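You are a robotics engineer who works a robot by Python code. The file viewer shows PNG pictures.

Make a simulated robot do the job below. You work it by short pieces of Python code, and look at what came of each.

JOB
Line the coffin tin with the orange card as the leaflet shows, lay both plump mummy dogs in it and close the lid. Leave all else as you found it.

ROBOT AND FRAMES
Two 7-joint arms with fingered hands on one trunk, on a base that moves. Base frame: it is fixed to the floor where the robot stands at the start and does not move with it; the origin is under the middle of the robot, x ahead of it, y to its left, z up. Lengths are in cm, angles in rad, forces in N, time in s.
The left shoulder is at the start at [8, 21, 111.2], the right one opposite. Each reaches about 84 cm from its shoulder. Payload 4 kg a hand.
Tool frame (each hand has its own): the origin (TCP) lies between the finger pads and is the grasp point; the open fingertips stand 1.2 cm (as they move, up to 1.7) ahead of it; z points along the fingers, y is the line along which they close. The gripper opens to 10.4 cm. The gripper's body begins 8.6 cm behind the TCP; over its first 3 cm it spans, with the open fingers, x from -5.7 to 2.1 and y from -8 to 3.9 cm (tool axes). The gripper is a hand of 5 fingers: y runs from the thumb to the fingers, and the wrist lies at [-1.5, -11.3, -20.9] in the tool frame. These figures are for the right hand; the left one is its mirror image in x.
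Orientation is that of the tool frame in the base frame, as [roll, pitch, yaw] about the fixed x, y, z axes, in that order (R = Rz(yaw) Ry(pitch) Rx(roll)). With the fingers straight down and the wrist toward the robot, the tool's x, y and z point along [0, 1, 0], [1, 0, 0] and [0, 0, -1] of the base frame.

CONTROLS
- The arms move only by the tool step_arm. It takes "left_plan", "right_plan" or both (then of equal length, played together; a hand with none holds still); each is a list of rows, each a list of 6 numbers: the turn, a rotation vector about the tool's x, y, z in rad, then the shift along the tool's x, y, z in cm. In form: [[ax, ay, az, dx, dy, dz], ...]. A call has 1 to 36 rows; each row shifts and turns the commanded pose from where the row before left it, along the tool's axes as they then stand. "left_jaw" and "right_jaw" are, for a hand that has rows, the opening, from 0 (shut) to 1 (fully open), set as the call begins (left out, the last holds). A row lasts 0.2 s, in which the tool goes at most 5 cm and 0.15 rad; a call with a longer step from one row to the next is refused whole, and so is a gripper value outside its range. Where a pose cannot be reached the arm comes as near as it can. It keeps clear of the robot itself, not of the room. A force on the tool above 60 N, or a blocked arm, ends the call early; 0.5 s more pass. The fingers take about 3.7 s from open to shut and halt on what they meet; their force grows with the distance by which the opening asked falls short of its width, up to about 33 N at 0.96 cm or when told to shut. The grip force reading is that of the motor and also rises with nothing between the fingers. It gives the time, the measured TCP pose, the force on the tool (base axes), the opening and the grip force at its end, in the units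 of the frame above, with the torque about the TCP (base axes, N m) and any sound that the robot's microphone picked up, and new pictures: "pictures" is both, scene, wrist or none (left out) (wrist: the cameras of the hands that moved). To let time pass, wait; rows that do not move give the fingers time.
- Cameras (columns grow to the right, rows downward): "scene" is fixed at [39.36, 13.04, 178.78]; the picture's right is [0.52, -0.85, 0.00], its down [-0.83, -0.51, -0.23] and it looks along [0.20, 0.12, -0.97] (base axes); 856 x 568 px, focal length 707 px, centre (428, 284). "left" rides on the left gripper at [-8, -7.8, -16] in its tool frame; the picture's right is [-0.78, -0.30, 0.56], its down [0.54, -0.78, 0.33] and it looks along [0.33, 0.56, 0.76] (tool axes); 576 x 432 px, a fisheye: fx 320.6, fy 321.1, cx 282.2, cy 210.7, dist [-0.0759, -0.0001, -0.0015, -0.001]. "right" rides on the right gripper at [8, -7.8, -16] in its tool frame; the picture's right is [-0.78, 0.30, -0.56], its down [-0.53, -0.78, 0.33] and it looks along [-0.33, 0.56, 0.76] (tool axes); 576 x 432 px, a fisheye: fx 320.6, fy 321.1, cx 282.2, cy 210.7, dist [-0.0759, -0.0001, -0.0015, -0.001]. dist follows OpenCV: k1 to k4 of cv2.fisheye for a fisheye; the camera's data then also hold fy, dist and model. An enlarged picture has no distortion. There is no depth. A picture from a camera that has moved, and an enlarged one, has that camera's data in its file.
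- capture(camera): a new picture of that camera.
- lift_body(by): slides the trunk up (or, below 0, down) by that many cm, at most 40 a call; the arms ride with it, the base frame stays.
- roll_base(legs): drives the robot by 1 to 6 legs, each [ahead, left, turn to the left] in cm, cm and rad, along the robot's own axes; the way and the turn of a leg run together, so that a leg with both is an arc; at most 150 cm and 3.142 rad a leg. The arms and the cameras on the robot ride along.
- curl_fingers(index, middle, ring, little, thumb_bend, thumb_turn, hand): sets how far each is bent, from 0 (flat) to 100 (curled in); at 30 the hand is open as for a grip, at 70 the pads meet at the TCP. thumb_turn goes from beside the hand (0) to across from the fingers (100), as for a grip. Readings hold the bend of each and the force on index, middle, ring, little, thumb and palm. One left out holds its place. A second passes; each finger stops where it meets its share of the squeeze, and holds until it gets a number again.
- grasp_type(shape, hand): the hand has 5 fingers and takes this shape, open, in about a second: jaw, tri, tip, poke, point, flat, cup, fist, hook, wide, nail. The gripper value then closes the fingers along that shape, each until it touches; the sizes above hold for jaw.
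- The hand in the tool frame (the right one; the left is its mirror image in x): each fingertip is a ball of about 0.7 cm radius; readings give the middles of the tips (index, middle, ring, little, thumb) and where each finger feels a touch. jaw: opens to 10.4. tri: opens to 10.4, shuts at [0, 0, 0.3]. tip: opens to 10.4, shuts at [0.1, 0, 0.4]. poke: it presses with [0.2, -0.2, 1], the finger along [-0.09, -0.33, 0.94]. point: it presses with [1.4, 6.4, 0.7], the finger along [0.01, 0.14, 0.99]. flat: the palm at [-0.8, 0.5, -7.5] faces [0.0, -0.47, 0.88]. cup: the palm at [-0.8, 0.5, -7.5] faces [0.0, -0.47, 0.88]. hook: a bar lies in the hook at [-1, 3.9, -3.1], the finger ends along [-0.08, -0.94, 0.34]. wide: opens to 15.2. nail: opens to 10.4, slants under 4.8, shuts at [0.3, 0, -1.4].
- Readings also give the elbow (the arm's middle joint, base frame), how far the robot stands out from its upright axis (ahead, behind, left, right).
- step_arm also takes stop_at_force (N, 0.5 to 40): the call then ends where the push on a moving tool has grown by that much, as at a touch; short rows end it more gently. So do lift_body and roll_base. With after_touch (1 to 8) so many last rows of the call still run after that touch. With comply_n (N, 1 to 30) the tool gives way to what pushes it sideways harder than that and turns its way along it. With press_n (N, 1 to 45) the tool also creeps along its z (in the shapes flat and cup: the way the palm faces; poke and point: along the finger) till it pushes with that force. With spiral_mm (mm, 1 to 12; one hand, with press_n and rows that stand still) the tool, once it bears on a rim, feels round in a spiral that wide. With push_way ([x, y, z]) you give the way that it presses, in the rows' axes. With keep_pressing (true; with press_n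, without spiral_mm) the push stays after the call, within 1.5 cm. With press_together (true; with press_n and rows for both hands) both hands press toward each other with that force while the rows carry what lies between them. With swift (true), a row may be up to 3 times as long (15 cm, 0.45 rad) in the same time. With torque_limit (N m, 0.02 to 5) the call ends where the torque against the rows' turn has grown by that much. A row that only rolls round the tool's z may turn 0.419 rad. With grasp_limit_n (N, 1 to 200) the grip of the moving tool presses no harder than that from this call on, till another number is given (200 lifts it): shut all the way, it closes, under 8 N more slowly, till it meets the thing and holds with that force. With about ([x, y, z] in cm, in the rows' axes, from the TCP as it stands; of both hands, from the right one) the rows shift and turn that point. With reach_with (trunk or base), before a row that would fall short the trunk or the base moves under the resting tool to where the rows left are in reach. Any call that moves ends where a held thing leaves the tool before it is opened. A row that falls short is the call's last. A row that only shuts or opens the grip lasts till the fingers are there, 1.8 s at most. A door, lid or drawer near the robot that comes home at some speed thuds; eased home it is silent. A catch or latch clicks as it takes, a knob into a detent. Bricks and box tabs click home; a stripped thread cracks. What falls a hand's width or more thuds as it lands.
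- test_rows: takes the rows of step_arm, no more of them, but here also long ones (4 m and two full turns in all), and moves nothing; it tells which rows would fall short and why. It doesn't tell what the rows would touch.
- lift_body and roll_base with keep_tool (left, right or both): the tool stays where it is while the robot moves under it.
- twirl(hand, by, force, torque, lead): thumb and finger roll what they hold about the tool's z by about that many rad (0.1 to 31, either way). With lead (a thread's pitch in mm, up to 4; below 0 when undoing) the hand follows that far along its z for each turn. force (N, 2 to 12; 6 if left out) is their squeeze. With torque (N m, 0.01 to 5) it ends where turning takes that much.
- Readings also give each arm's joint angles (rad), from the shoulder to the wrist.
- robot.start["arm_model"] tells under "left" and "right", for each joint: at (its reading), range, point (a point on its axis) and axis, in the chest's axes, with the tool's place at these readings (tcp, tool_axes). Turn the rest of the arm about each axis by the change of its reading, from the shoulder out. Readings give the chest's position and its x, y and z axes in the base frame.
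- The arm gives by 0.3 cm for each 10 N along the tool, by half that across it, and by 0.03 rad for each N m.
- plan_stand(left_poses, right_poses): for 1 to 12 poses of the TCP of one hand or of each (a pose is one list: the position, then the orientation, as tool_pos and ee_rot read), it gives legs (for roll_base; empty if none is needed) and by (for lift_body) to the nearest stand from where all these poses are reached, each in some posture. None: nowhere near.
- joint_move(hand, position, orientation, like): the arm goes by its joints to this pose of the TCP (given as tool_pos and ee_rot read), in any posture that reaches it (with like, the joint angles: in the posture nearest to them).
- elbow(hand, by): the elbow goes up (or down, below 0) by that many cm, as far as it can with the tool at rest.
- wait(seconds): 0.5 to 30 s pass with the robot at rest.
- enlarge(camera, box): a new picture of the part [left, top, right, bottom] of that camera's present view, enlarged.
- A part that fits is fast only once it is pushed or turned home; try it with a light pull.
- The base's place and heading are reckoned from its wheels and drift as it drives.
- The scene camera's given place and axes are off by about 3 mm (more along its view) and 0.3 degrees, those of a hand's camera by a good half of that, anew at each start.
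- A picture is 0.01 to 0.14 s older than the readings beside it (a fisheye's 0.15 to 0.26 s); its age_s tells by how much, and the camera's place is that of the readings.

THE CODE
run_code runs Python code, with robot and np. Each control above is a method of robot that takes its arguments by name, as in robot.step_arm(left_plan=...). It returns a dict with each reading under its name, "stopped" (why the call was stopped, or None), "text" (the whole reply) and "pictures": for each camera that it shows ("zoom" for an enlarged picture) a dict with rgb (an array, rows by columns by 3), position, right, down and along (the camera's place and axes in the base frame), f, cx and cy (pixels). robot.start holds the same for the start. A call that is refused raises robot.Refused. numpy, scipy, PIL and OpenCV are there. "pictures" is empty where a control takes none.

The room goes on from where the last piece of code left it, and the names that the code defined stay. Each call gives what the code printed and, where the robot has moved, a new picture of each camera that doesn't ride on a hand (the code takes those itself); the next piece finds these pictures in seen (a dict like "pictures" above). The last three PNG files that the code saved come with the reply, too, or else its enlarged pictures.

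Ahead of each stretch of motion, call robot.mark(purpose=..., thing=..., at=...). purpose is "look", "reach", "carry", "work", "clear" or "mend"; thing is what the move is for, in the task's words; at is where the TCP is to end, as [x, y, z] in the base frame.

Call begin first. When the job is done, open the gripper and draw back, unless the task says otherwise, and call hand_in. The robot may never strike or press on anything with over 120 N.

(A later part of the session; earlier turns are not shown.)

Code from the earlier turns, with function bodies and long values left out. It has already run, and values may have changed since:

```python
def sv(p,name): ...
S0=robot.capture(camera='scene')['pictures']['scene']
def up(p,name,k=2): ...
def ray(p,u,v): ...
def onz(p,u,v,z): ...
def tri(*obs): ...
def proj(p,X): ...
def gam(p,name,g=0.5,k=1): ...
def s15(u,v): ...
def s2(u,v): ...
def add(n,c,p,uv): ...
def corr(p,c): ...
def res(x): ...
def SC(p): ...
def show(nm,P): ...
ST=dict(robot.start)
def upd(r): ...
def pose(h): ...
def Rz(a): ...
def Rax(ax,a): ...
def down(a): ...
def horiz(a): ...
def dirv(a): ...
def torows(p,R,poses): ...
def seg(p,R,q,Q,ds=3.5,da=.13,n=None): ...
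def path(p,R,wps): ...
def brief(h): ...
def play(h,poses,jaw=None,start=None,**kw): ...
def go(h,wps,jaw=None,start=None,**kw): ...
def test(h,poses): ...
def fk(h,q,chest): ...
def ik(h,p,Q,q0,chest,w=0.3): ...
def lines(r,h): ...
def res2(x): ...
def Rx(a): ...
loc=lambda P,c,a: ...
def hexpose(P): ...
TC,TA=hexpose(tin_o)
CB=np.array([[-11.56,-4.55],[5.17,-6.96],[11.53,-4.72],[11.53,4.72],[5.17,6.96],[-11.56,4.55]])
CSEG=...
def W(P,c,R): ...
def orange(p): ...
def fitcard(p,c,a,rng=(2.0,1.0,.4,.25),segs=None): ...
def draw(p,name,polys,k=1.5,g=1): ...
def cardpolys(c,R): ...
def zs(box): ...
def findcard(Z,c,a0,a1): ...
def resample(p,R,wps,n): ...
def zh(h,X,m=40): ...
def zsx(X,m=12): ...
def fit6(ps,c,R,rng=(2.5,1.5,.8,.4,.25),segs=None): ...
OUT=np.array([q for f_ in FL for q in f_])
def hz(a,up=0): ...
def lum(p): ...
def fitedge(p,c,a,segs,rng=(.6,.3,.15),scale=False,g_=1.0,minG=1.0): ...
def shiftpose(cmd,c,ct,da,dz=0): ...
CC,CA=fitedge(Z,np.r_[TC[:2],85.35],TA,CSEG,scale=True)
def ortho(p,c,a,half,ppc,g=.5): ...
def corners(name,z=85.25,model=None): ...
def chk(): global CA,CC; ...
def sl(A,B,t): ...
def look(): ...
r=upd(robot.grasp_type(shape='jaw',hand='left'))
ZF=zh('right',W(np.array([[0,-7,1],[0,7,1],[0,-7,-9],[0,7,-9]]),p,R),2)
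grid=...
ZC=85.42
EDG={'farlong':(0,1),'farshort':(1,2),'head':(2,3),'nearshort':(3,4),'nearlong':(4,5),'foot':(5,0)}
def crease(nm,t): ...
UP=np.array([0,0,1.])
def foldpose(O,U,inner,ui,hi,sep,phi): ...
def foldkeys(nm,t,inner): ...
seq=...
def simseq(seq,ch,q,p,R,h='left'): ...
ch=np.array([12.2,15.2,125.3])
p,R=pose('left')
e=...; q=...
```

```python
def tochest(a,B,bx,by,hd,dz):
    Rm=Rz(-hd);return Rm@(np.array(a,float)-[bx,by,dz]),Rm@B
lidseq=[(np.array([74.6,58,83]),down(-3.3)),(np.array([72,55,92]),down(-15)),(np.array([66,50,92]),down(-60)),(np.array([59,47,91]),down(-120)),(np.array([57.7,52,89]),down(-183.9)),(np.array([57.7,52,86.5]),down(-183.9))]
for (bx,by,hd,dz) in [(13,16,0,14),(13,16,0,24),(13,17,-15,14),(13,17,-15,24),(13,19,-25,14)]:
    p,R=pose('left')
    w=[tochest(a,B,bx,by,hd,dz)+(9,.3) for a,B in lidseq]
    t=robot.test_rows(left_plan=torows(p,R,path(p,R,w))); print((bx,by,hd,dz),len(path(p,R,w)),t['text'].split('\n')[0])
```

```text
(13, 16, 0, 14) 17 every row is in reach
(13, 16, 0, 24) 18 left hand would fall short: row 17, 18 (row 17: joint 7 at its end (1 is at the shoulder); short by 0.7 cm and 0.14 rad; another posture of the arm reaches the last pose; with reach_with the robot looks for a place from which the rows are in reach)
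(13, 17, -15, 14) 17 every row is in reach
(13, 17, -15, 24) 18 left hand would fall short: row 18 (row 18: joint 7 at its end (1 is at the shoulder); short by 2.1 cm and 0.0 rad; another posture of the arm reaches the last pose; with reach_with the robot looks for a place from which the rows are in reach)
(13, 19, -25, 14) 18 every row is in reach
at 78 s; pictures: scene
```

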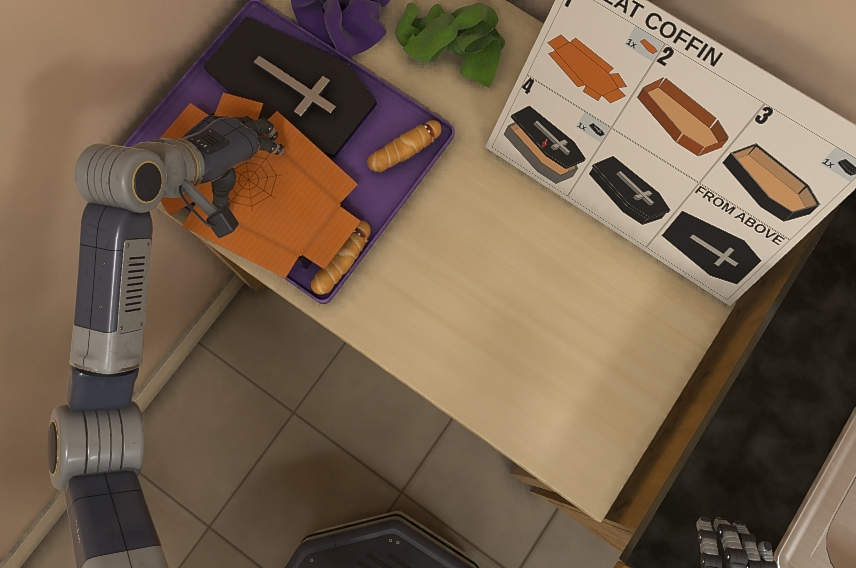

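```python
ZB=zh('left',W(OUT,np.r_[CC[:2],ZC],Rz(CA))[[0,1,2,3,10,11]],5)
LB=robot.capture(camera='left')['pictures']['left']; cB,aB=fitedge(LB,np.r_[CC[:2],ZC],CA,CSEG,(1,.5,.25),scale=True,minG=.4)
robot.mark(purpose='reach',thing='orange card',at=[63.4,48.5,84.8])
r=upd(robot.lift_body(by=14,keep_tool='left')); brief('left')
if r['stopped'] is None:
    r=upd(robot.roll_base(legs=[[13,16,0]],keep_tool='left')); print(r['text'])
LA_=robot.capture(camera='left')['pictures']['left']; cA,aA=fitedge(LA_,np.r_[CC[:2],ZC],CA,CSEG,(1.5,.8,.4,.25),scale=True,minG=.4)
draw(LA_,'a.png',cardpolys(cA,Rz(aA)),k=2); Z=chk(); up(robot.capture(camera='right')['pictures']['right'],'b.png')
```

```text
fit [57.854, 51.82, 85.42] 86.55 sc 1.027 n 319 / 389 med 0.048 [0.12, 0.09, 0.0, -0.03, 0.02, 0.1, 0.05, -0.24, 0.24, 0.15, -0.08, 0.11, 0.01, -0.03, 0.18, 0.04, 0.0, -0.06]
t 81.3 stop None left pos [57.62, 51.89, 88.33] rot [3.141, -0.001, 1.501] F [0.0, 0.3, 0.3] T [-0.04, 0.01, 0.03] w 10.37 g 0.0 ff [0.0, 0.0, 0.0, 0.0, 0.1, 0.1] elbow [18.87, 41.39, 105.89] q [1.014, 0.927, -0.745, 0.864, 0.934, -1.077, -0.625]
clock: 85.8
left_tool_pos: [57.49, 51.88, 88.32]
left_ee_rot: [3.141, -0.003, 1.501]
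left_wrist_force: [0.9, 0.0, 0.3]
left_wrist_torque: [0.03, -0.01, 0.0]
left_grip_width: 10.37
left_grasp_force: 0.1
left_shape: jaw
left_bend: [30.0, 30.0, 30.0, 33.0, 30.0, 97.0]
left_finger forces: [0.1, 0.0, 0.1, 0.1, 0.0, 0.0]
left_fingertips: [[-0.56, 5.87, 0.36], [1.1, 5.87, 0.4], [2.91, 5.88, -0.08], [4.29, 5.58, -1.87], [-0.05, -5.91, 0.21]]
left_joint angles: [1.386, 0.293, -0.939, 1.798, 0.518, -1.367, -0.414]
left_elbow: [20.43, 44.63, 95.84]
right_tool_pos: [54.97, -2.67, 112.9]
right_ee_rot: [2.713, 0.009, 2.014]
right_wrist_force: [-0.1, 0.2, -0.5]
right_wrist_torque: [-0.01, 0.03, 0.0]
right_grip_width: 15.19
right_grasp_force: 0.0
right_shape: wide
right_bend: [14.0, 16.0, 12.0, 0.0, 0.0, 100.0]
right_finger forces: [0.1, 0.0, 0.0, 0.0, 0.0, 0.0]
right_fingertips: [[0.59, 8.21, -1.49], [-1.14, 8.37, -1.4], [-2.8, 8.41, -1.72], [-4.58, 7.78, -3.82], [-0.01, -8.41, -1.59]]
right_joint angles: [-0.016, 0.548, 0.45, 2.372, 0.607, -2.012, -0.4]
right_elbow: [35.09, -3.86, 98.42]
trunk travel left (down, up): [-62.7, 21.3]
robot x, y, heading: [12.8, 16.18, 0.002]
stands out: [52.4, 27.0, 42.7, 33.3]
chest position: [13.18, 16.2, 125.17]
chest axes: [[1.0, 0.0009, -0.0026], [-0.0009, 1.0, -0.0008], [0.0026, 0.0008, 1.0]]
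fit [57.814, 51.702, 85.42] 86.75 sc 1.0292 n 321 / 389 med 0.051 [0.11, 0.05, 0.0, -0.04, 0.02, -0.07, 0.04, -0.1, None, -0.17, -0.04, 0.1, 0.04, -0.01, 0.15, 0.05, 0.02, -0.07]
fit [57.776, 51.941, 85.35] 86.51 sc 1.0038 n 347 / 389 med 0.021 [0.06, -0.01, 0.03, 0.03, 0.0, 0.07, 0.02, 0.01, 0.08, 0.05, -0.03, -0.01, 0.02, 0.04, 0.08, 0.06, 0.0, 0.05]
card in tin [[ 0.03 -0.1 ]] 0.39631444902008184
at 86 s; pictures: scene, a.png, b.png
```

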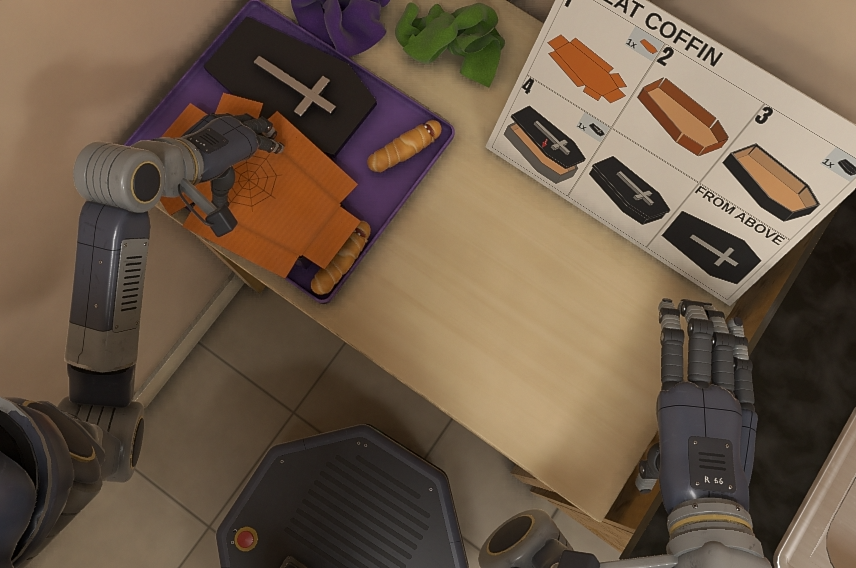

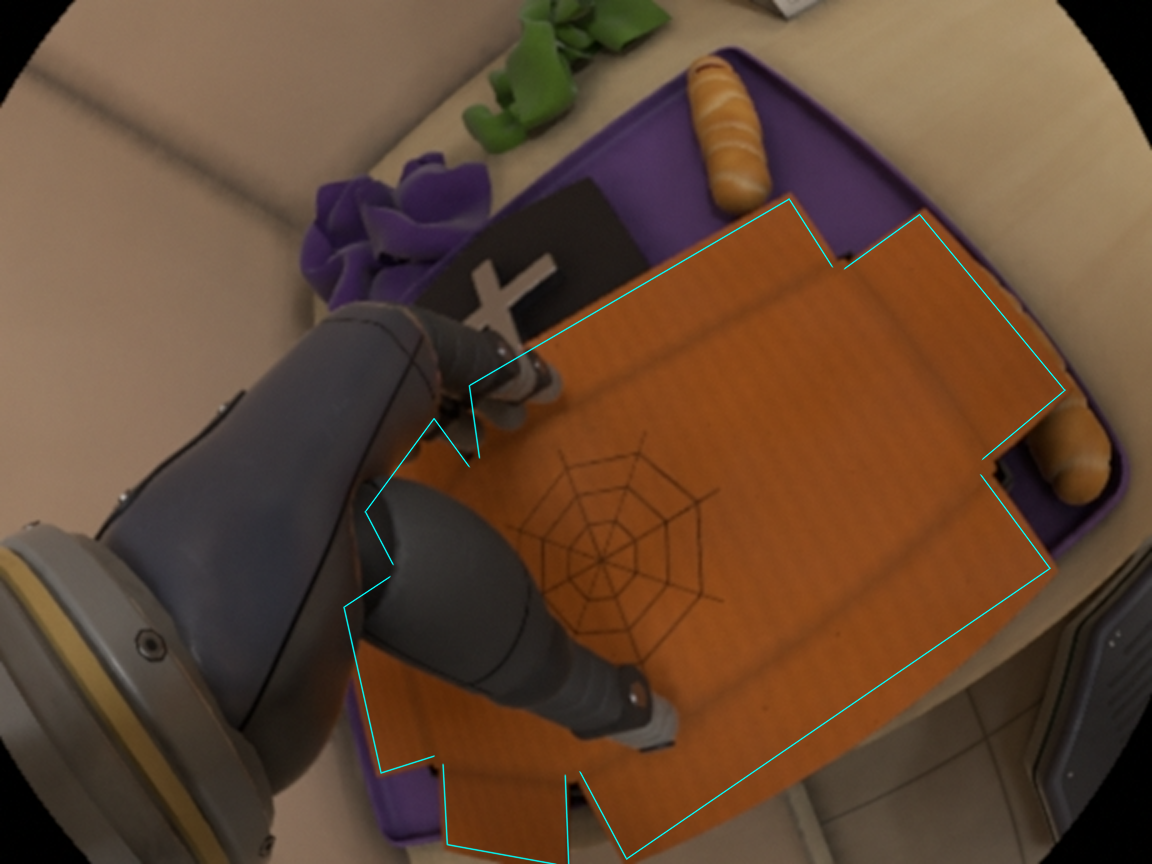

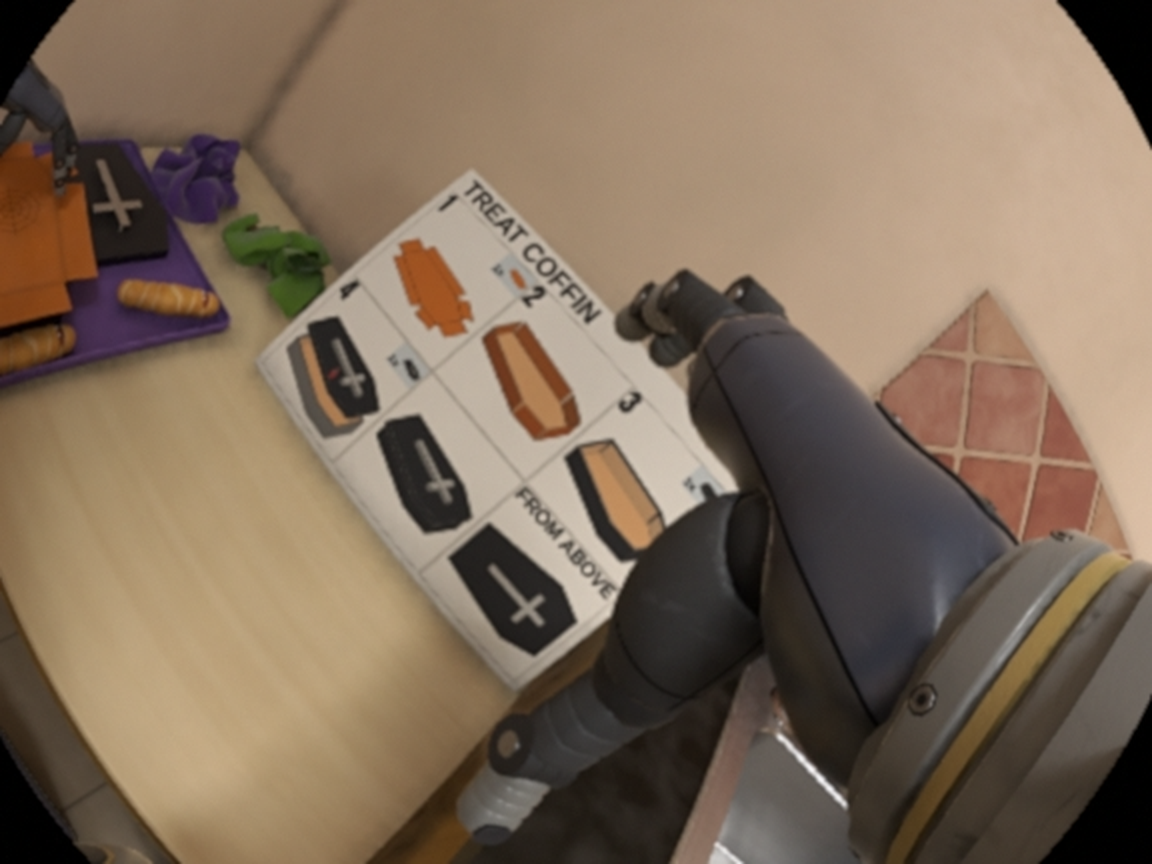

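```python
def jw(sep): return float((sep-1.25)/10.7)
O,U=crease('farlong',8.3); F=lambda ui,hi,sep,phi: foldpose(O,U,'thumb',ui,hi,sep,phi)
robot.mark(purpose='reach',thing='orange card',at=list(map(float,F(-2.6,.7,6,31)[0])))
p,R=pose('left')
P=path(p,R,[F(-1.2,3.9,6,22)+(1.2,.09),F(-0.2,3.4,6,31)+(.8,.09),F(-0.2,1.7,6,31)+(.8,),F(-1.2,1.2,6,31)+(.7,),F(-2.6,1.0,6,31)+(.7,)])
t=test('left',P+[F(-2.6,.7,6,15),F(-2.6,.7,6,0),F(-2.6,.7,4.6,-22),F(-2.6,.7,2.9,-42)])
def look2():
    up(robot.capture(camera='left')['pictures']['left'],'a.png'); gam(zsx(W(OUT,TC,Rz(TA)),8),'b.png',g=.7,k=1.2); gam(zh('right',W(OUT,TC+[0,0,2],Rz(TA)),6),'c.png',g=.7,k=2)
if 'every row' in t['text']:
    r=play('left',P,jaw=jw(6.0),stop_at_force=6); CMD=P[-1]; print(ST['left_fingertips']); look2()
```

```text
every row is in reach
left fingertips at the last pose, as now bent (base frame): [[65.9, 47.1, 91.1], [66.3, 48.8, 91.0], [66.4, 50.5, 91.3], [65.2, 52.3, 92.6], [57.4, 49.4, 83.3]]
t 91.8 stop None left pos [63.36, 48.3, 85.21] rot [-2.605, -0.004, 1.372] F [-0.5, 0.7, 0.4] T [-0.01, 0.04, -0.01] w 4.59 g 0.1 ff [0.2, 0.1, 0.0, 0.0, 0.0, 0.1] elbow [35.06, 52.92, 103.86] q [0.764, 0.822, -0.948, 1.159, 0.649, -1.58, -0.12]
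[[-0.65, 2.99, 0.46], [1.12, 3.02, 0.42], [2.87, 3.19, 0.02], [4.29, 3.28, -1.15], [-0.01, -3.06, 0.25]]
at 92 s; pictures: scene, a.png, b.png, c.png
```

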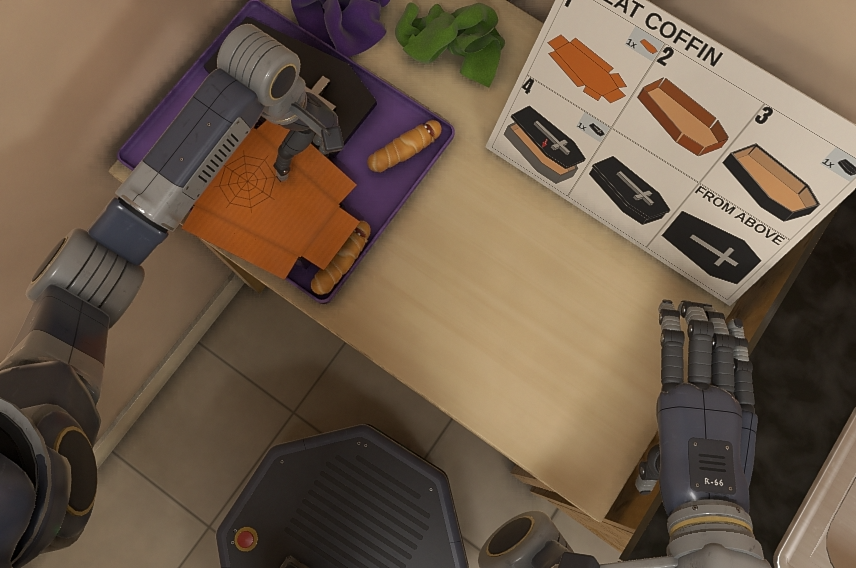

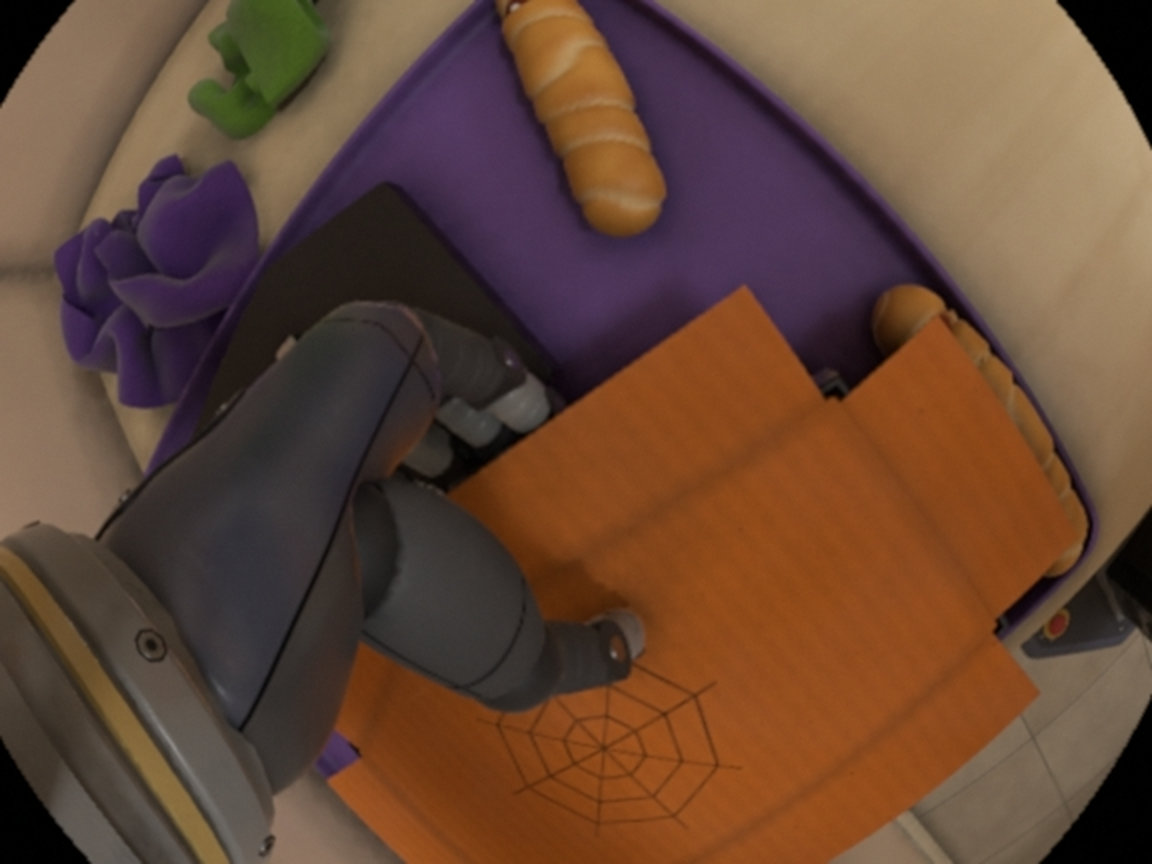

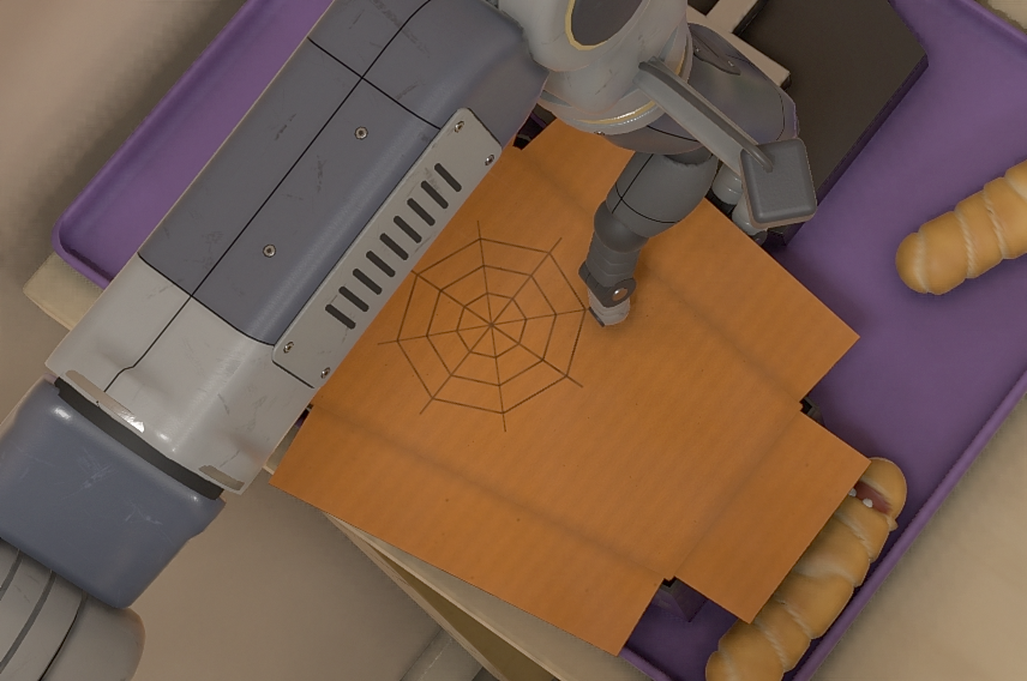

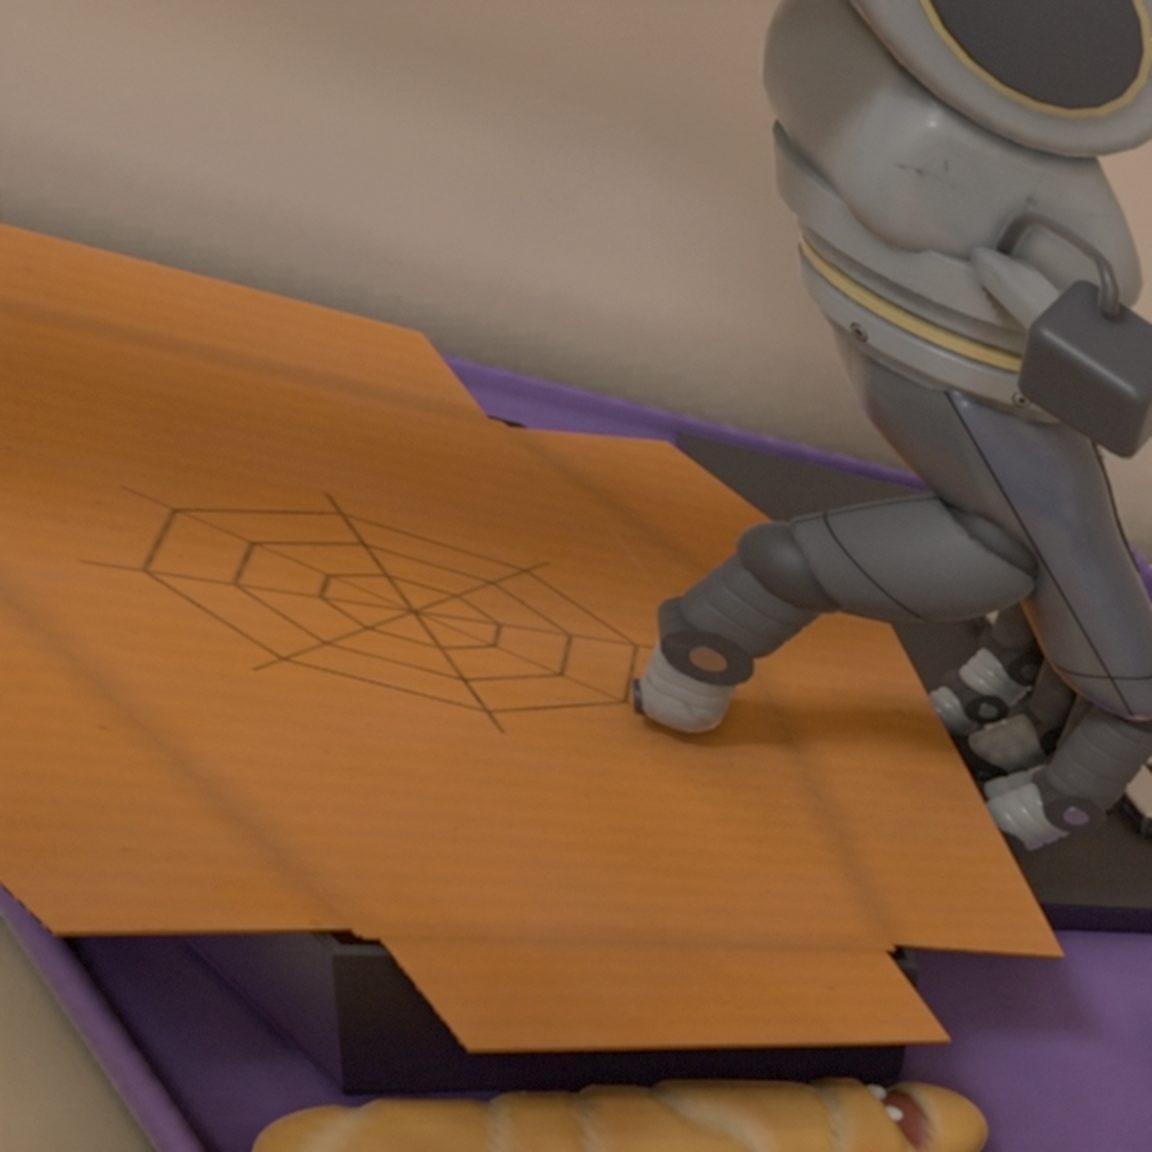

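```python
robot.mark(purpose='work',thing='orange card',at=list(map(float,F(-2.6,.9,2.9,-42)[0])))
PRE=.7
def hth(phi): return float(np.interp(phi,[-45,-20,0,20,31],[.92,.97,.85,.7,.7]))
P=seg(*CMD,*F(-2.6,.7-PRE,6,31),n=2)+[F(-2.6,hth(a)-PRE,6,a) for a in np.linspace(26,2,6)]
r=play('left',P,start=CMD); CMD=P[-1]; print(ST['left_fingertips'],ST.get('left_touch')); look2()
```

```text
t 93.9 stop None left pos [63.44, 48.2, 86.38] rot [-3.093, -0.007, 1.365] F [-2.4, 1.0, 13.2] T [0.07, 0.63, -0.02] w 4.77 g 0.0 ff [1.1, 0.1, 0.9, 0.1, 14.3, 0.1] elbow [25.14, 50.12, 98.1] q [1.112, 0.497, -0.962, 1.557, 0.59, -1.262, -0.307]
[[-0.67, 3.18, 0.37], [1.12, 3.02, 0.42], [2.87, 3.19, 0.02], [4.29, 3.28, -1.15], [-0.04, -3.32, 0.29]] [[-0.71, 2.91, -0.58], None, [2.76, 2.87, -0.63], None, [-0.41, -3.71, 1.2]]
at 94 s; pictures: scene, a.png, b.png, c.png
```

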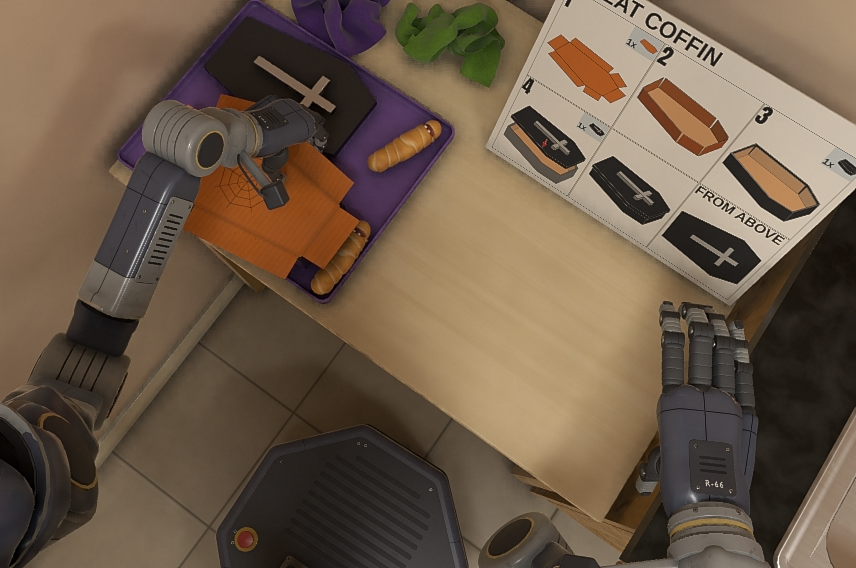

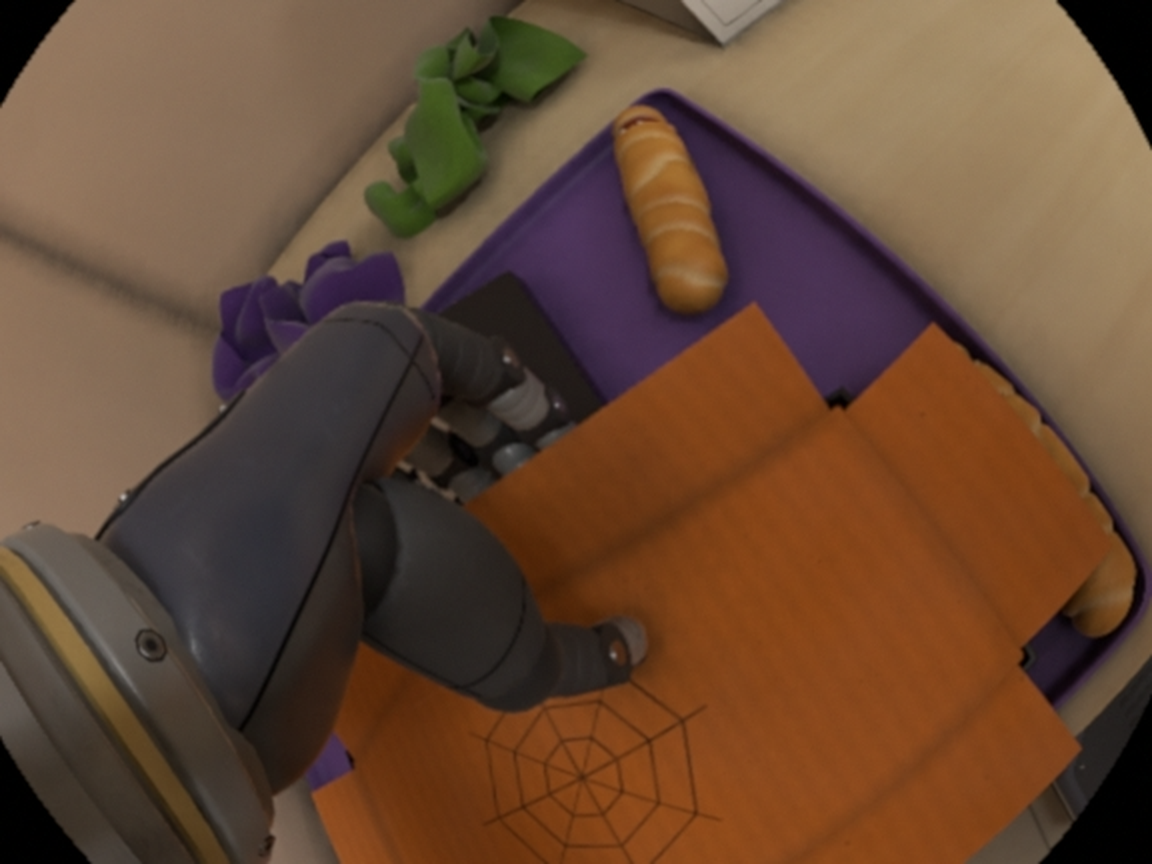

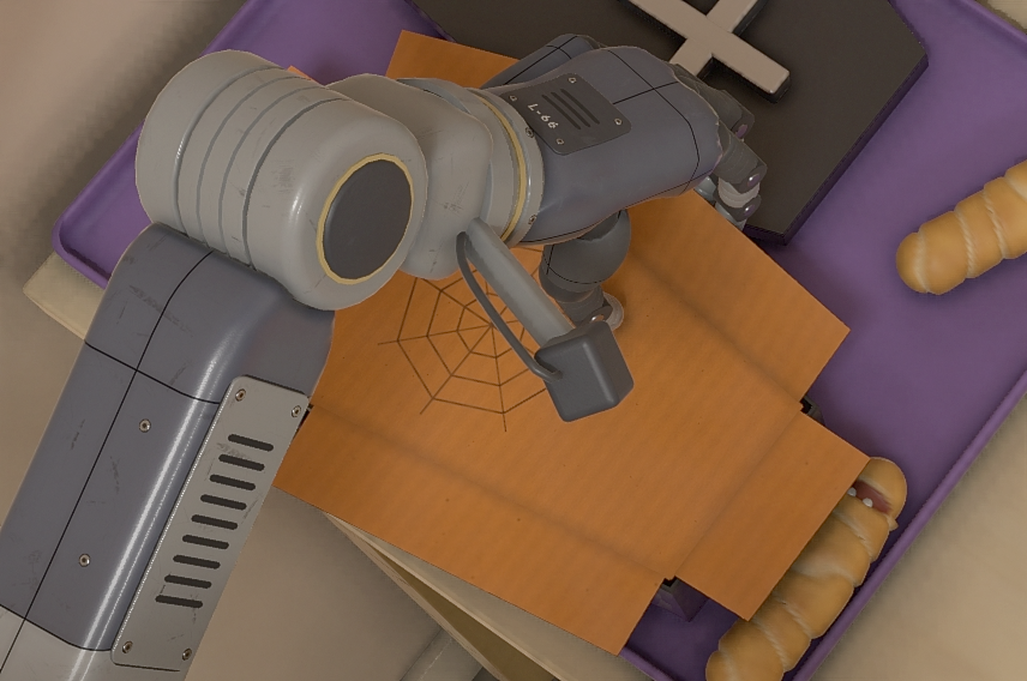

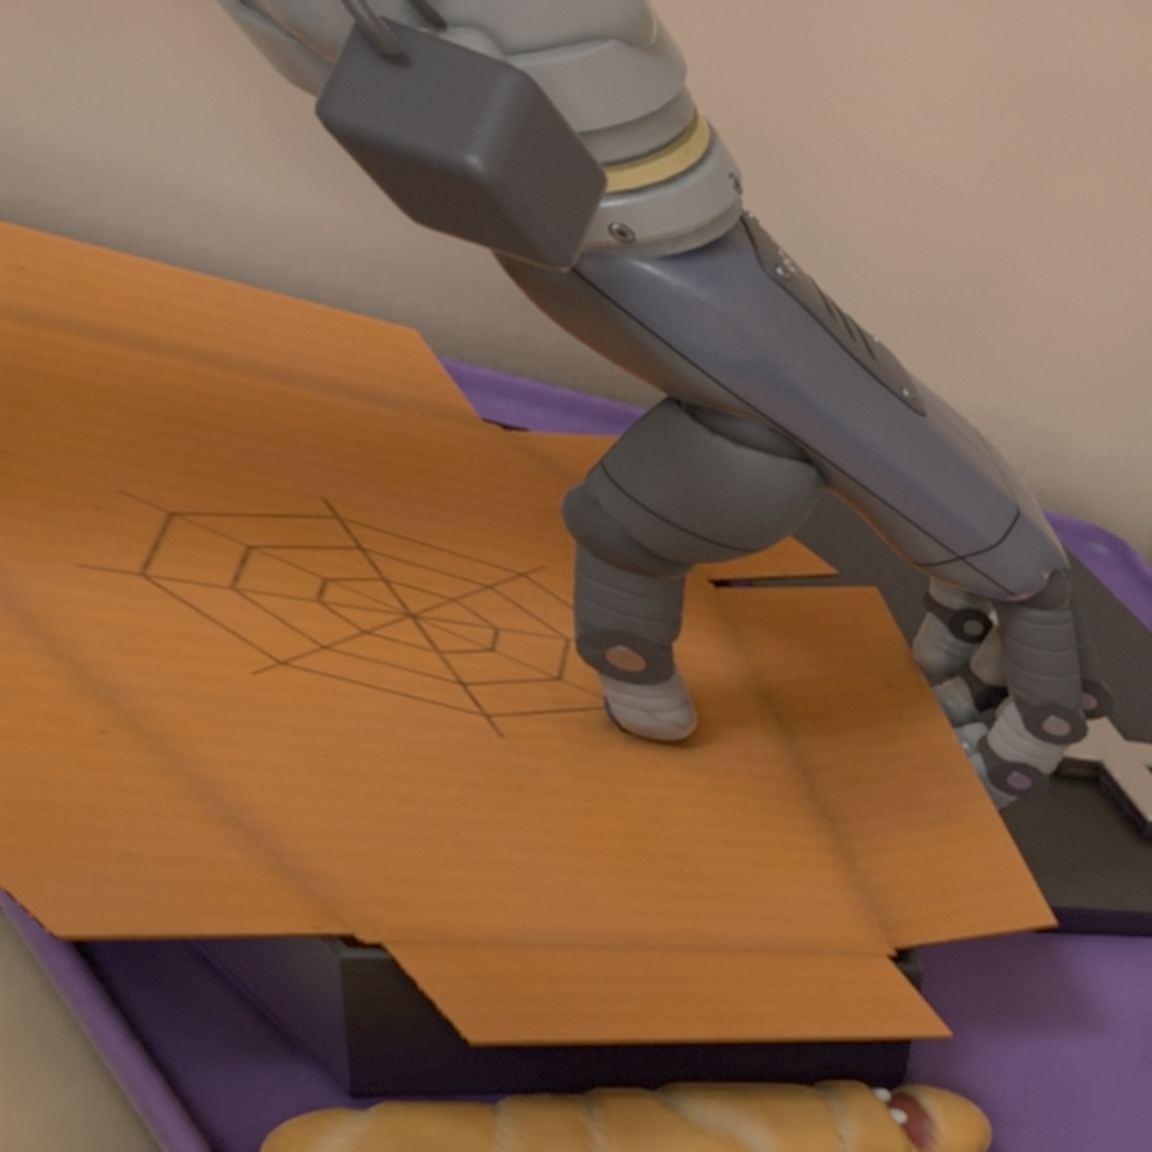

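```python
P=[F(-2.6,hth(a)-.6,s,a) for a,s in [(-3,5.3),(-10,4.7),(-18,4.1),(-26,3.5),(-34,3.1),(-41,3.0)]]
r=play('left',P,start=CMD,jaw=jw(3.0),grasp_limit_n=12); CMD=P[-1]; print(ST['left_fingertips'],ST.get('left_touch')); look2()
```

```text
t 95.6 stop None left pos [61.62, 48.65, 87.06] rot [2.423, 0.003, 1.369] F [-0.7, -1.2, 1.8] T [0.0, 0.07, 0.0] w 2.08 g 11.5 ff [1.6, 1.8, 0.0, 0.9, 3.6, 0.1] elbow [19.66, 32.56, 95.62] q [1.58, -0.106, -0.756, 1.578, 1.3, -1.021, -1.525]
[[-0.64, 1.68, 0.31], [1.06, 1.34, 0.39], [2.82, 2.54, -0.13], [4.16, 2.41, -1.19], [-0.1, -0.81, 0.0]] [[-0.66, 1.89, -0.93], [1.04, 1.18, -0.27], None, [4.25, 2.1, -0.77], [-0.36, -0.84, 0.88]]
at 97 s; pictures: scene, a.png, b.png, c.png
```

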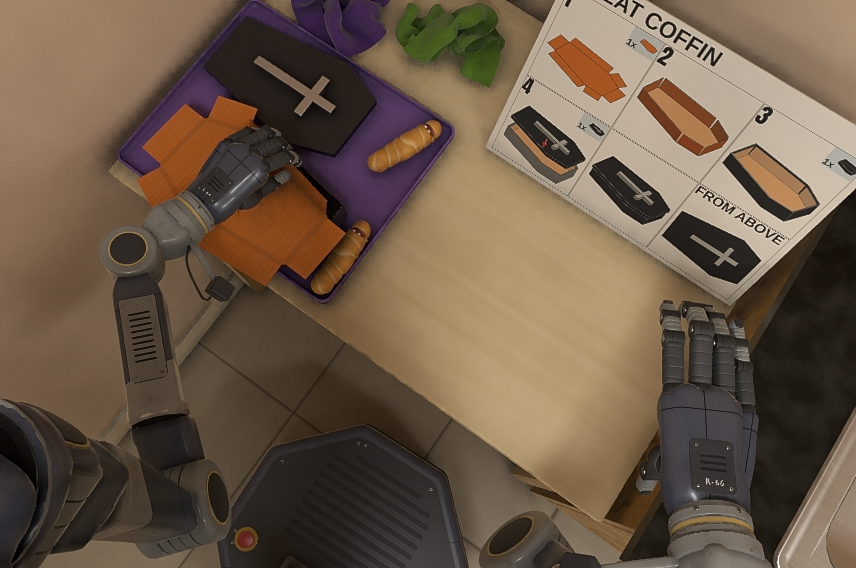

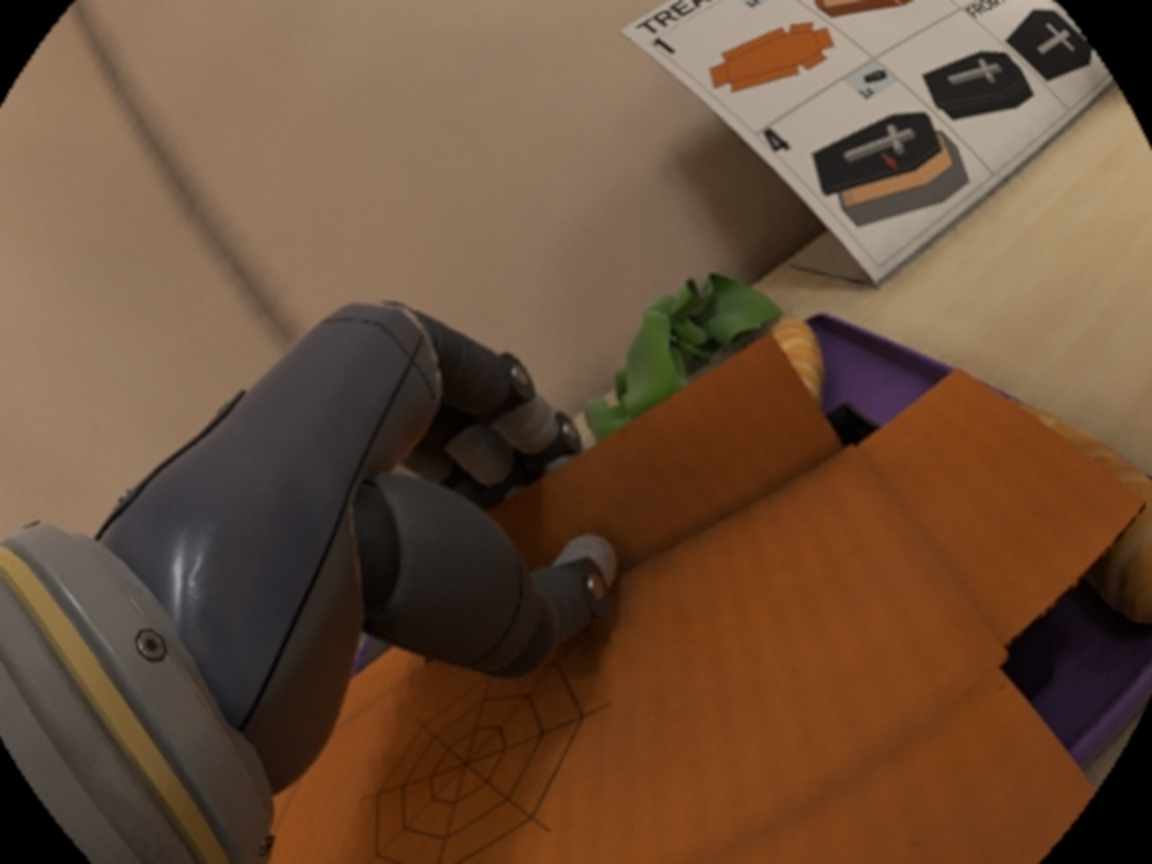

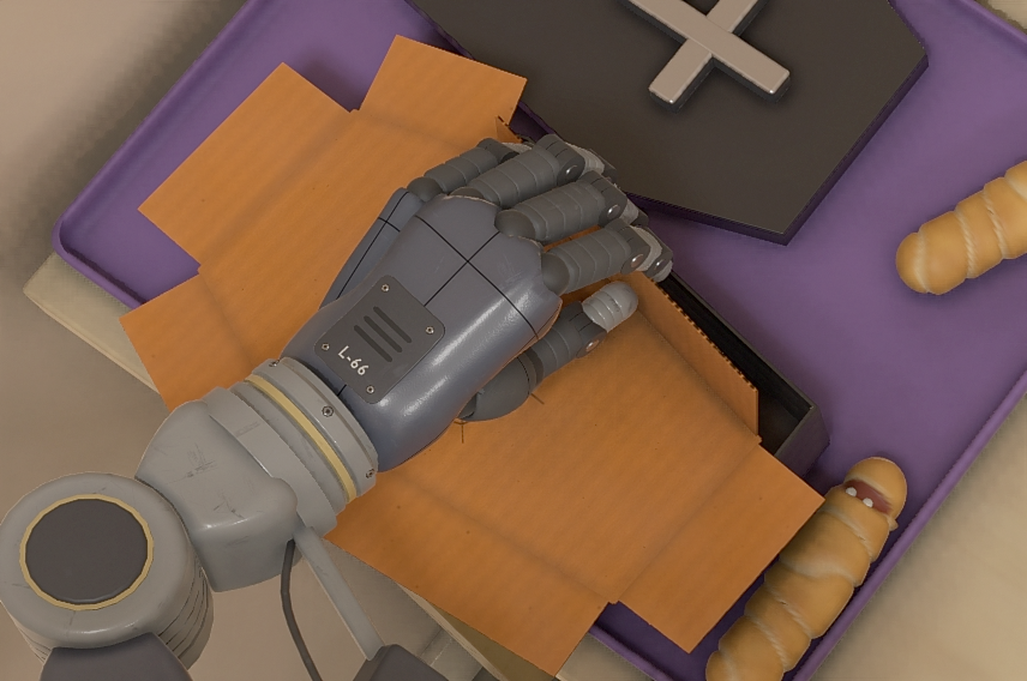

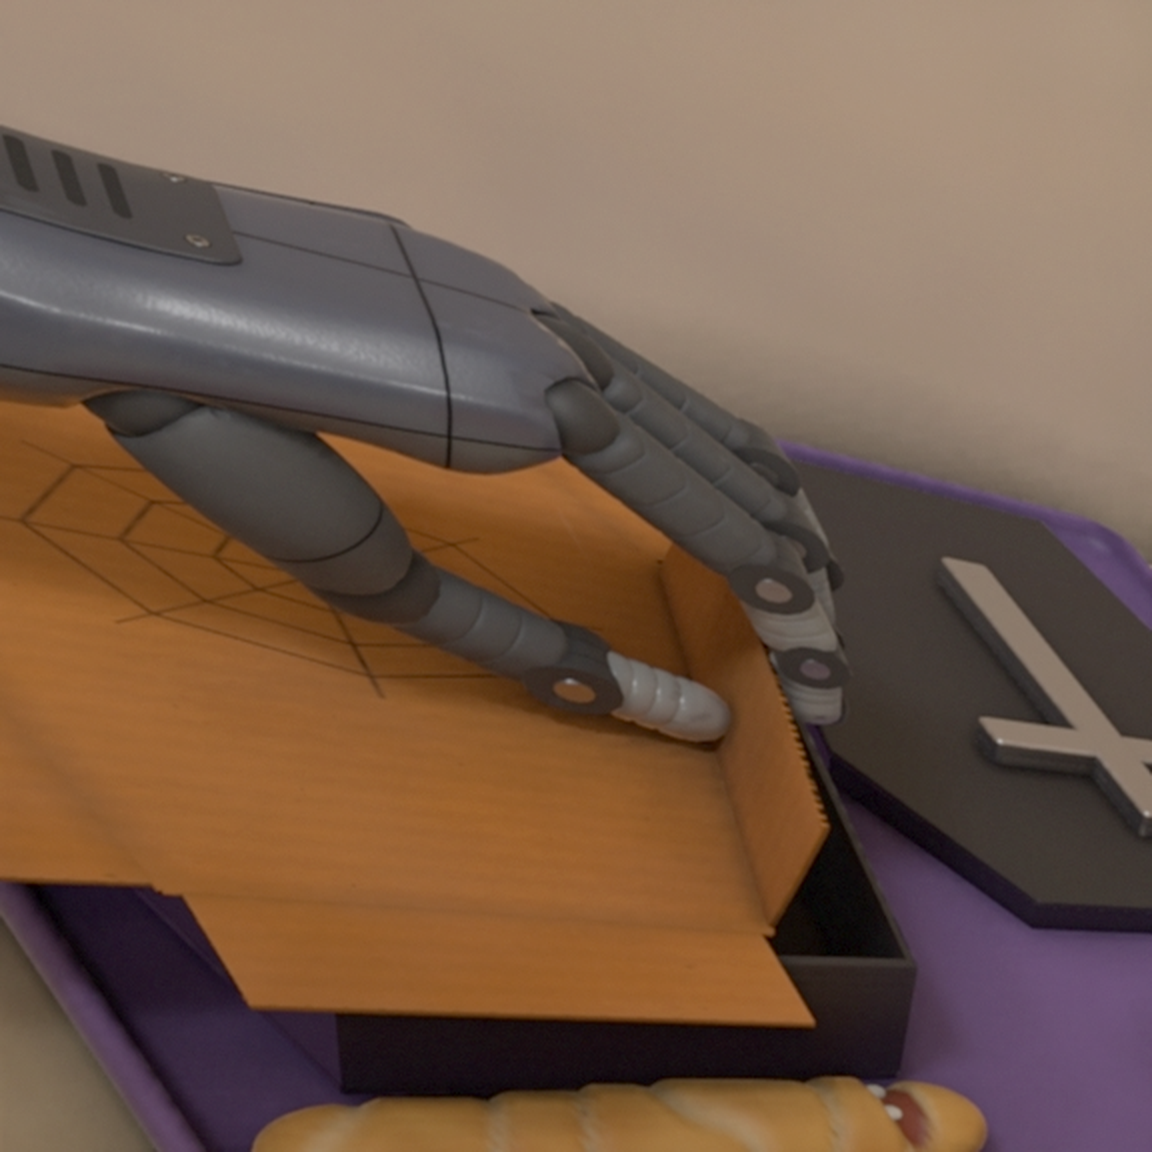

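```python
def tcppose(O,U,inner,u,h,phi):
    q,Q=foldpose(O,U,inner,0,0,0,phi); return O+U*u+UP*h,Q
N1=tcppose(O,U,'thumb',-.9,2.1,-33)
r=play('left',seg(*CMD,*N1,n=4)+[N1]*2,start=CMD,jaw=0,grasp_limit_n=16); CMD=N1; print(ST['left_fingertips'],ST.get('left_touch')); look2()
```

```text
t 98.2 stop None left pos [62.25, 48.42, 87.71] rot [2.565, -0.003, 1.37] F [-0.2, -0.6, 0.4] T [0.03, 0.03, 0.01] w 1.03 g 15.9 ff [4.3, 4.3, 0.1, 0.0, 8.4, 0.0] elbow [18.96, 34.91, 95.28] q [1.515, -0.033, -0.817, 1.653, 1.079, -0.972, -1.248]
[[-0.61, 1.05, 0.12], [1.16, 0.81, 0.35], [2.8, 1.6, -0.02], [4.35, 1.81, -1.28], [-0.14, -0.34, -0.09]] [[-0.76, 0.8, -0.21], [1.06, 0.38, 0.04], None, None, [-0.04, 0.14, 0.37]]
at 98 s; pictures: scene, a.png, b.png, c.png
```

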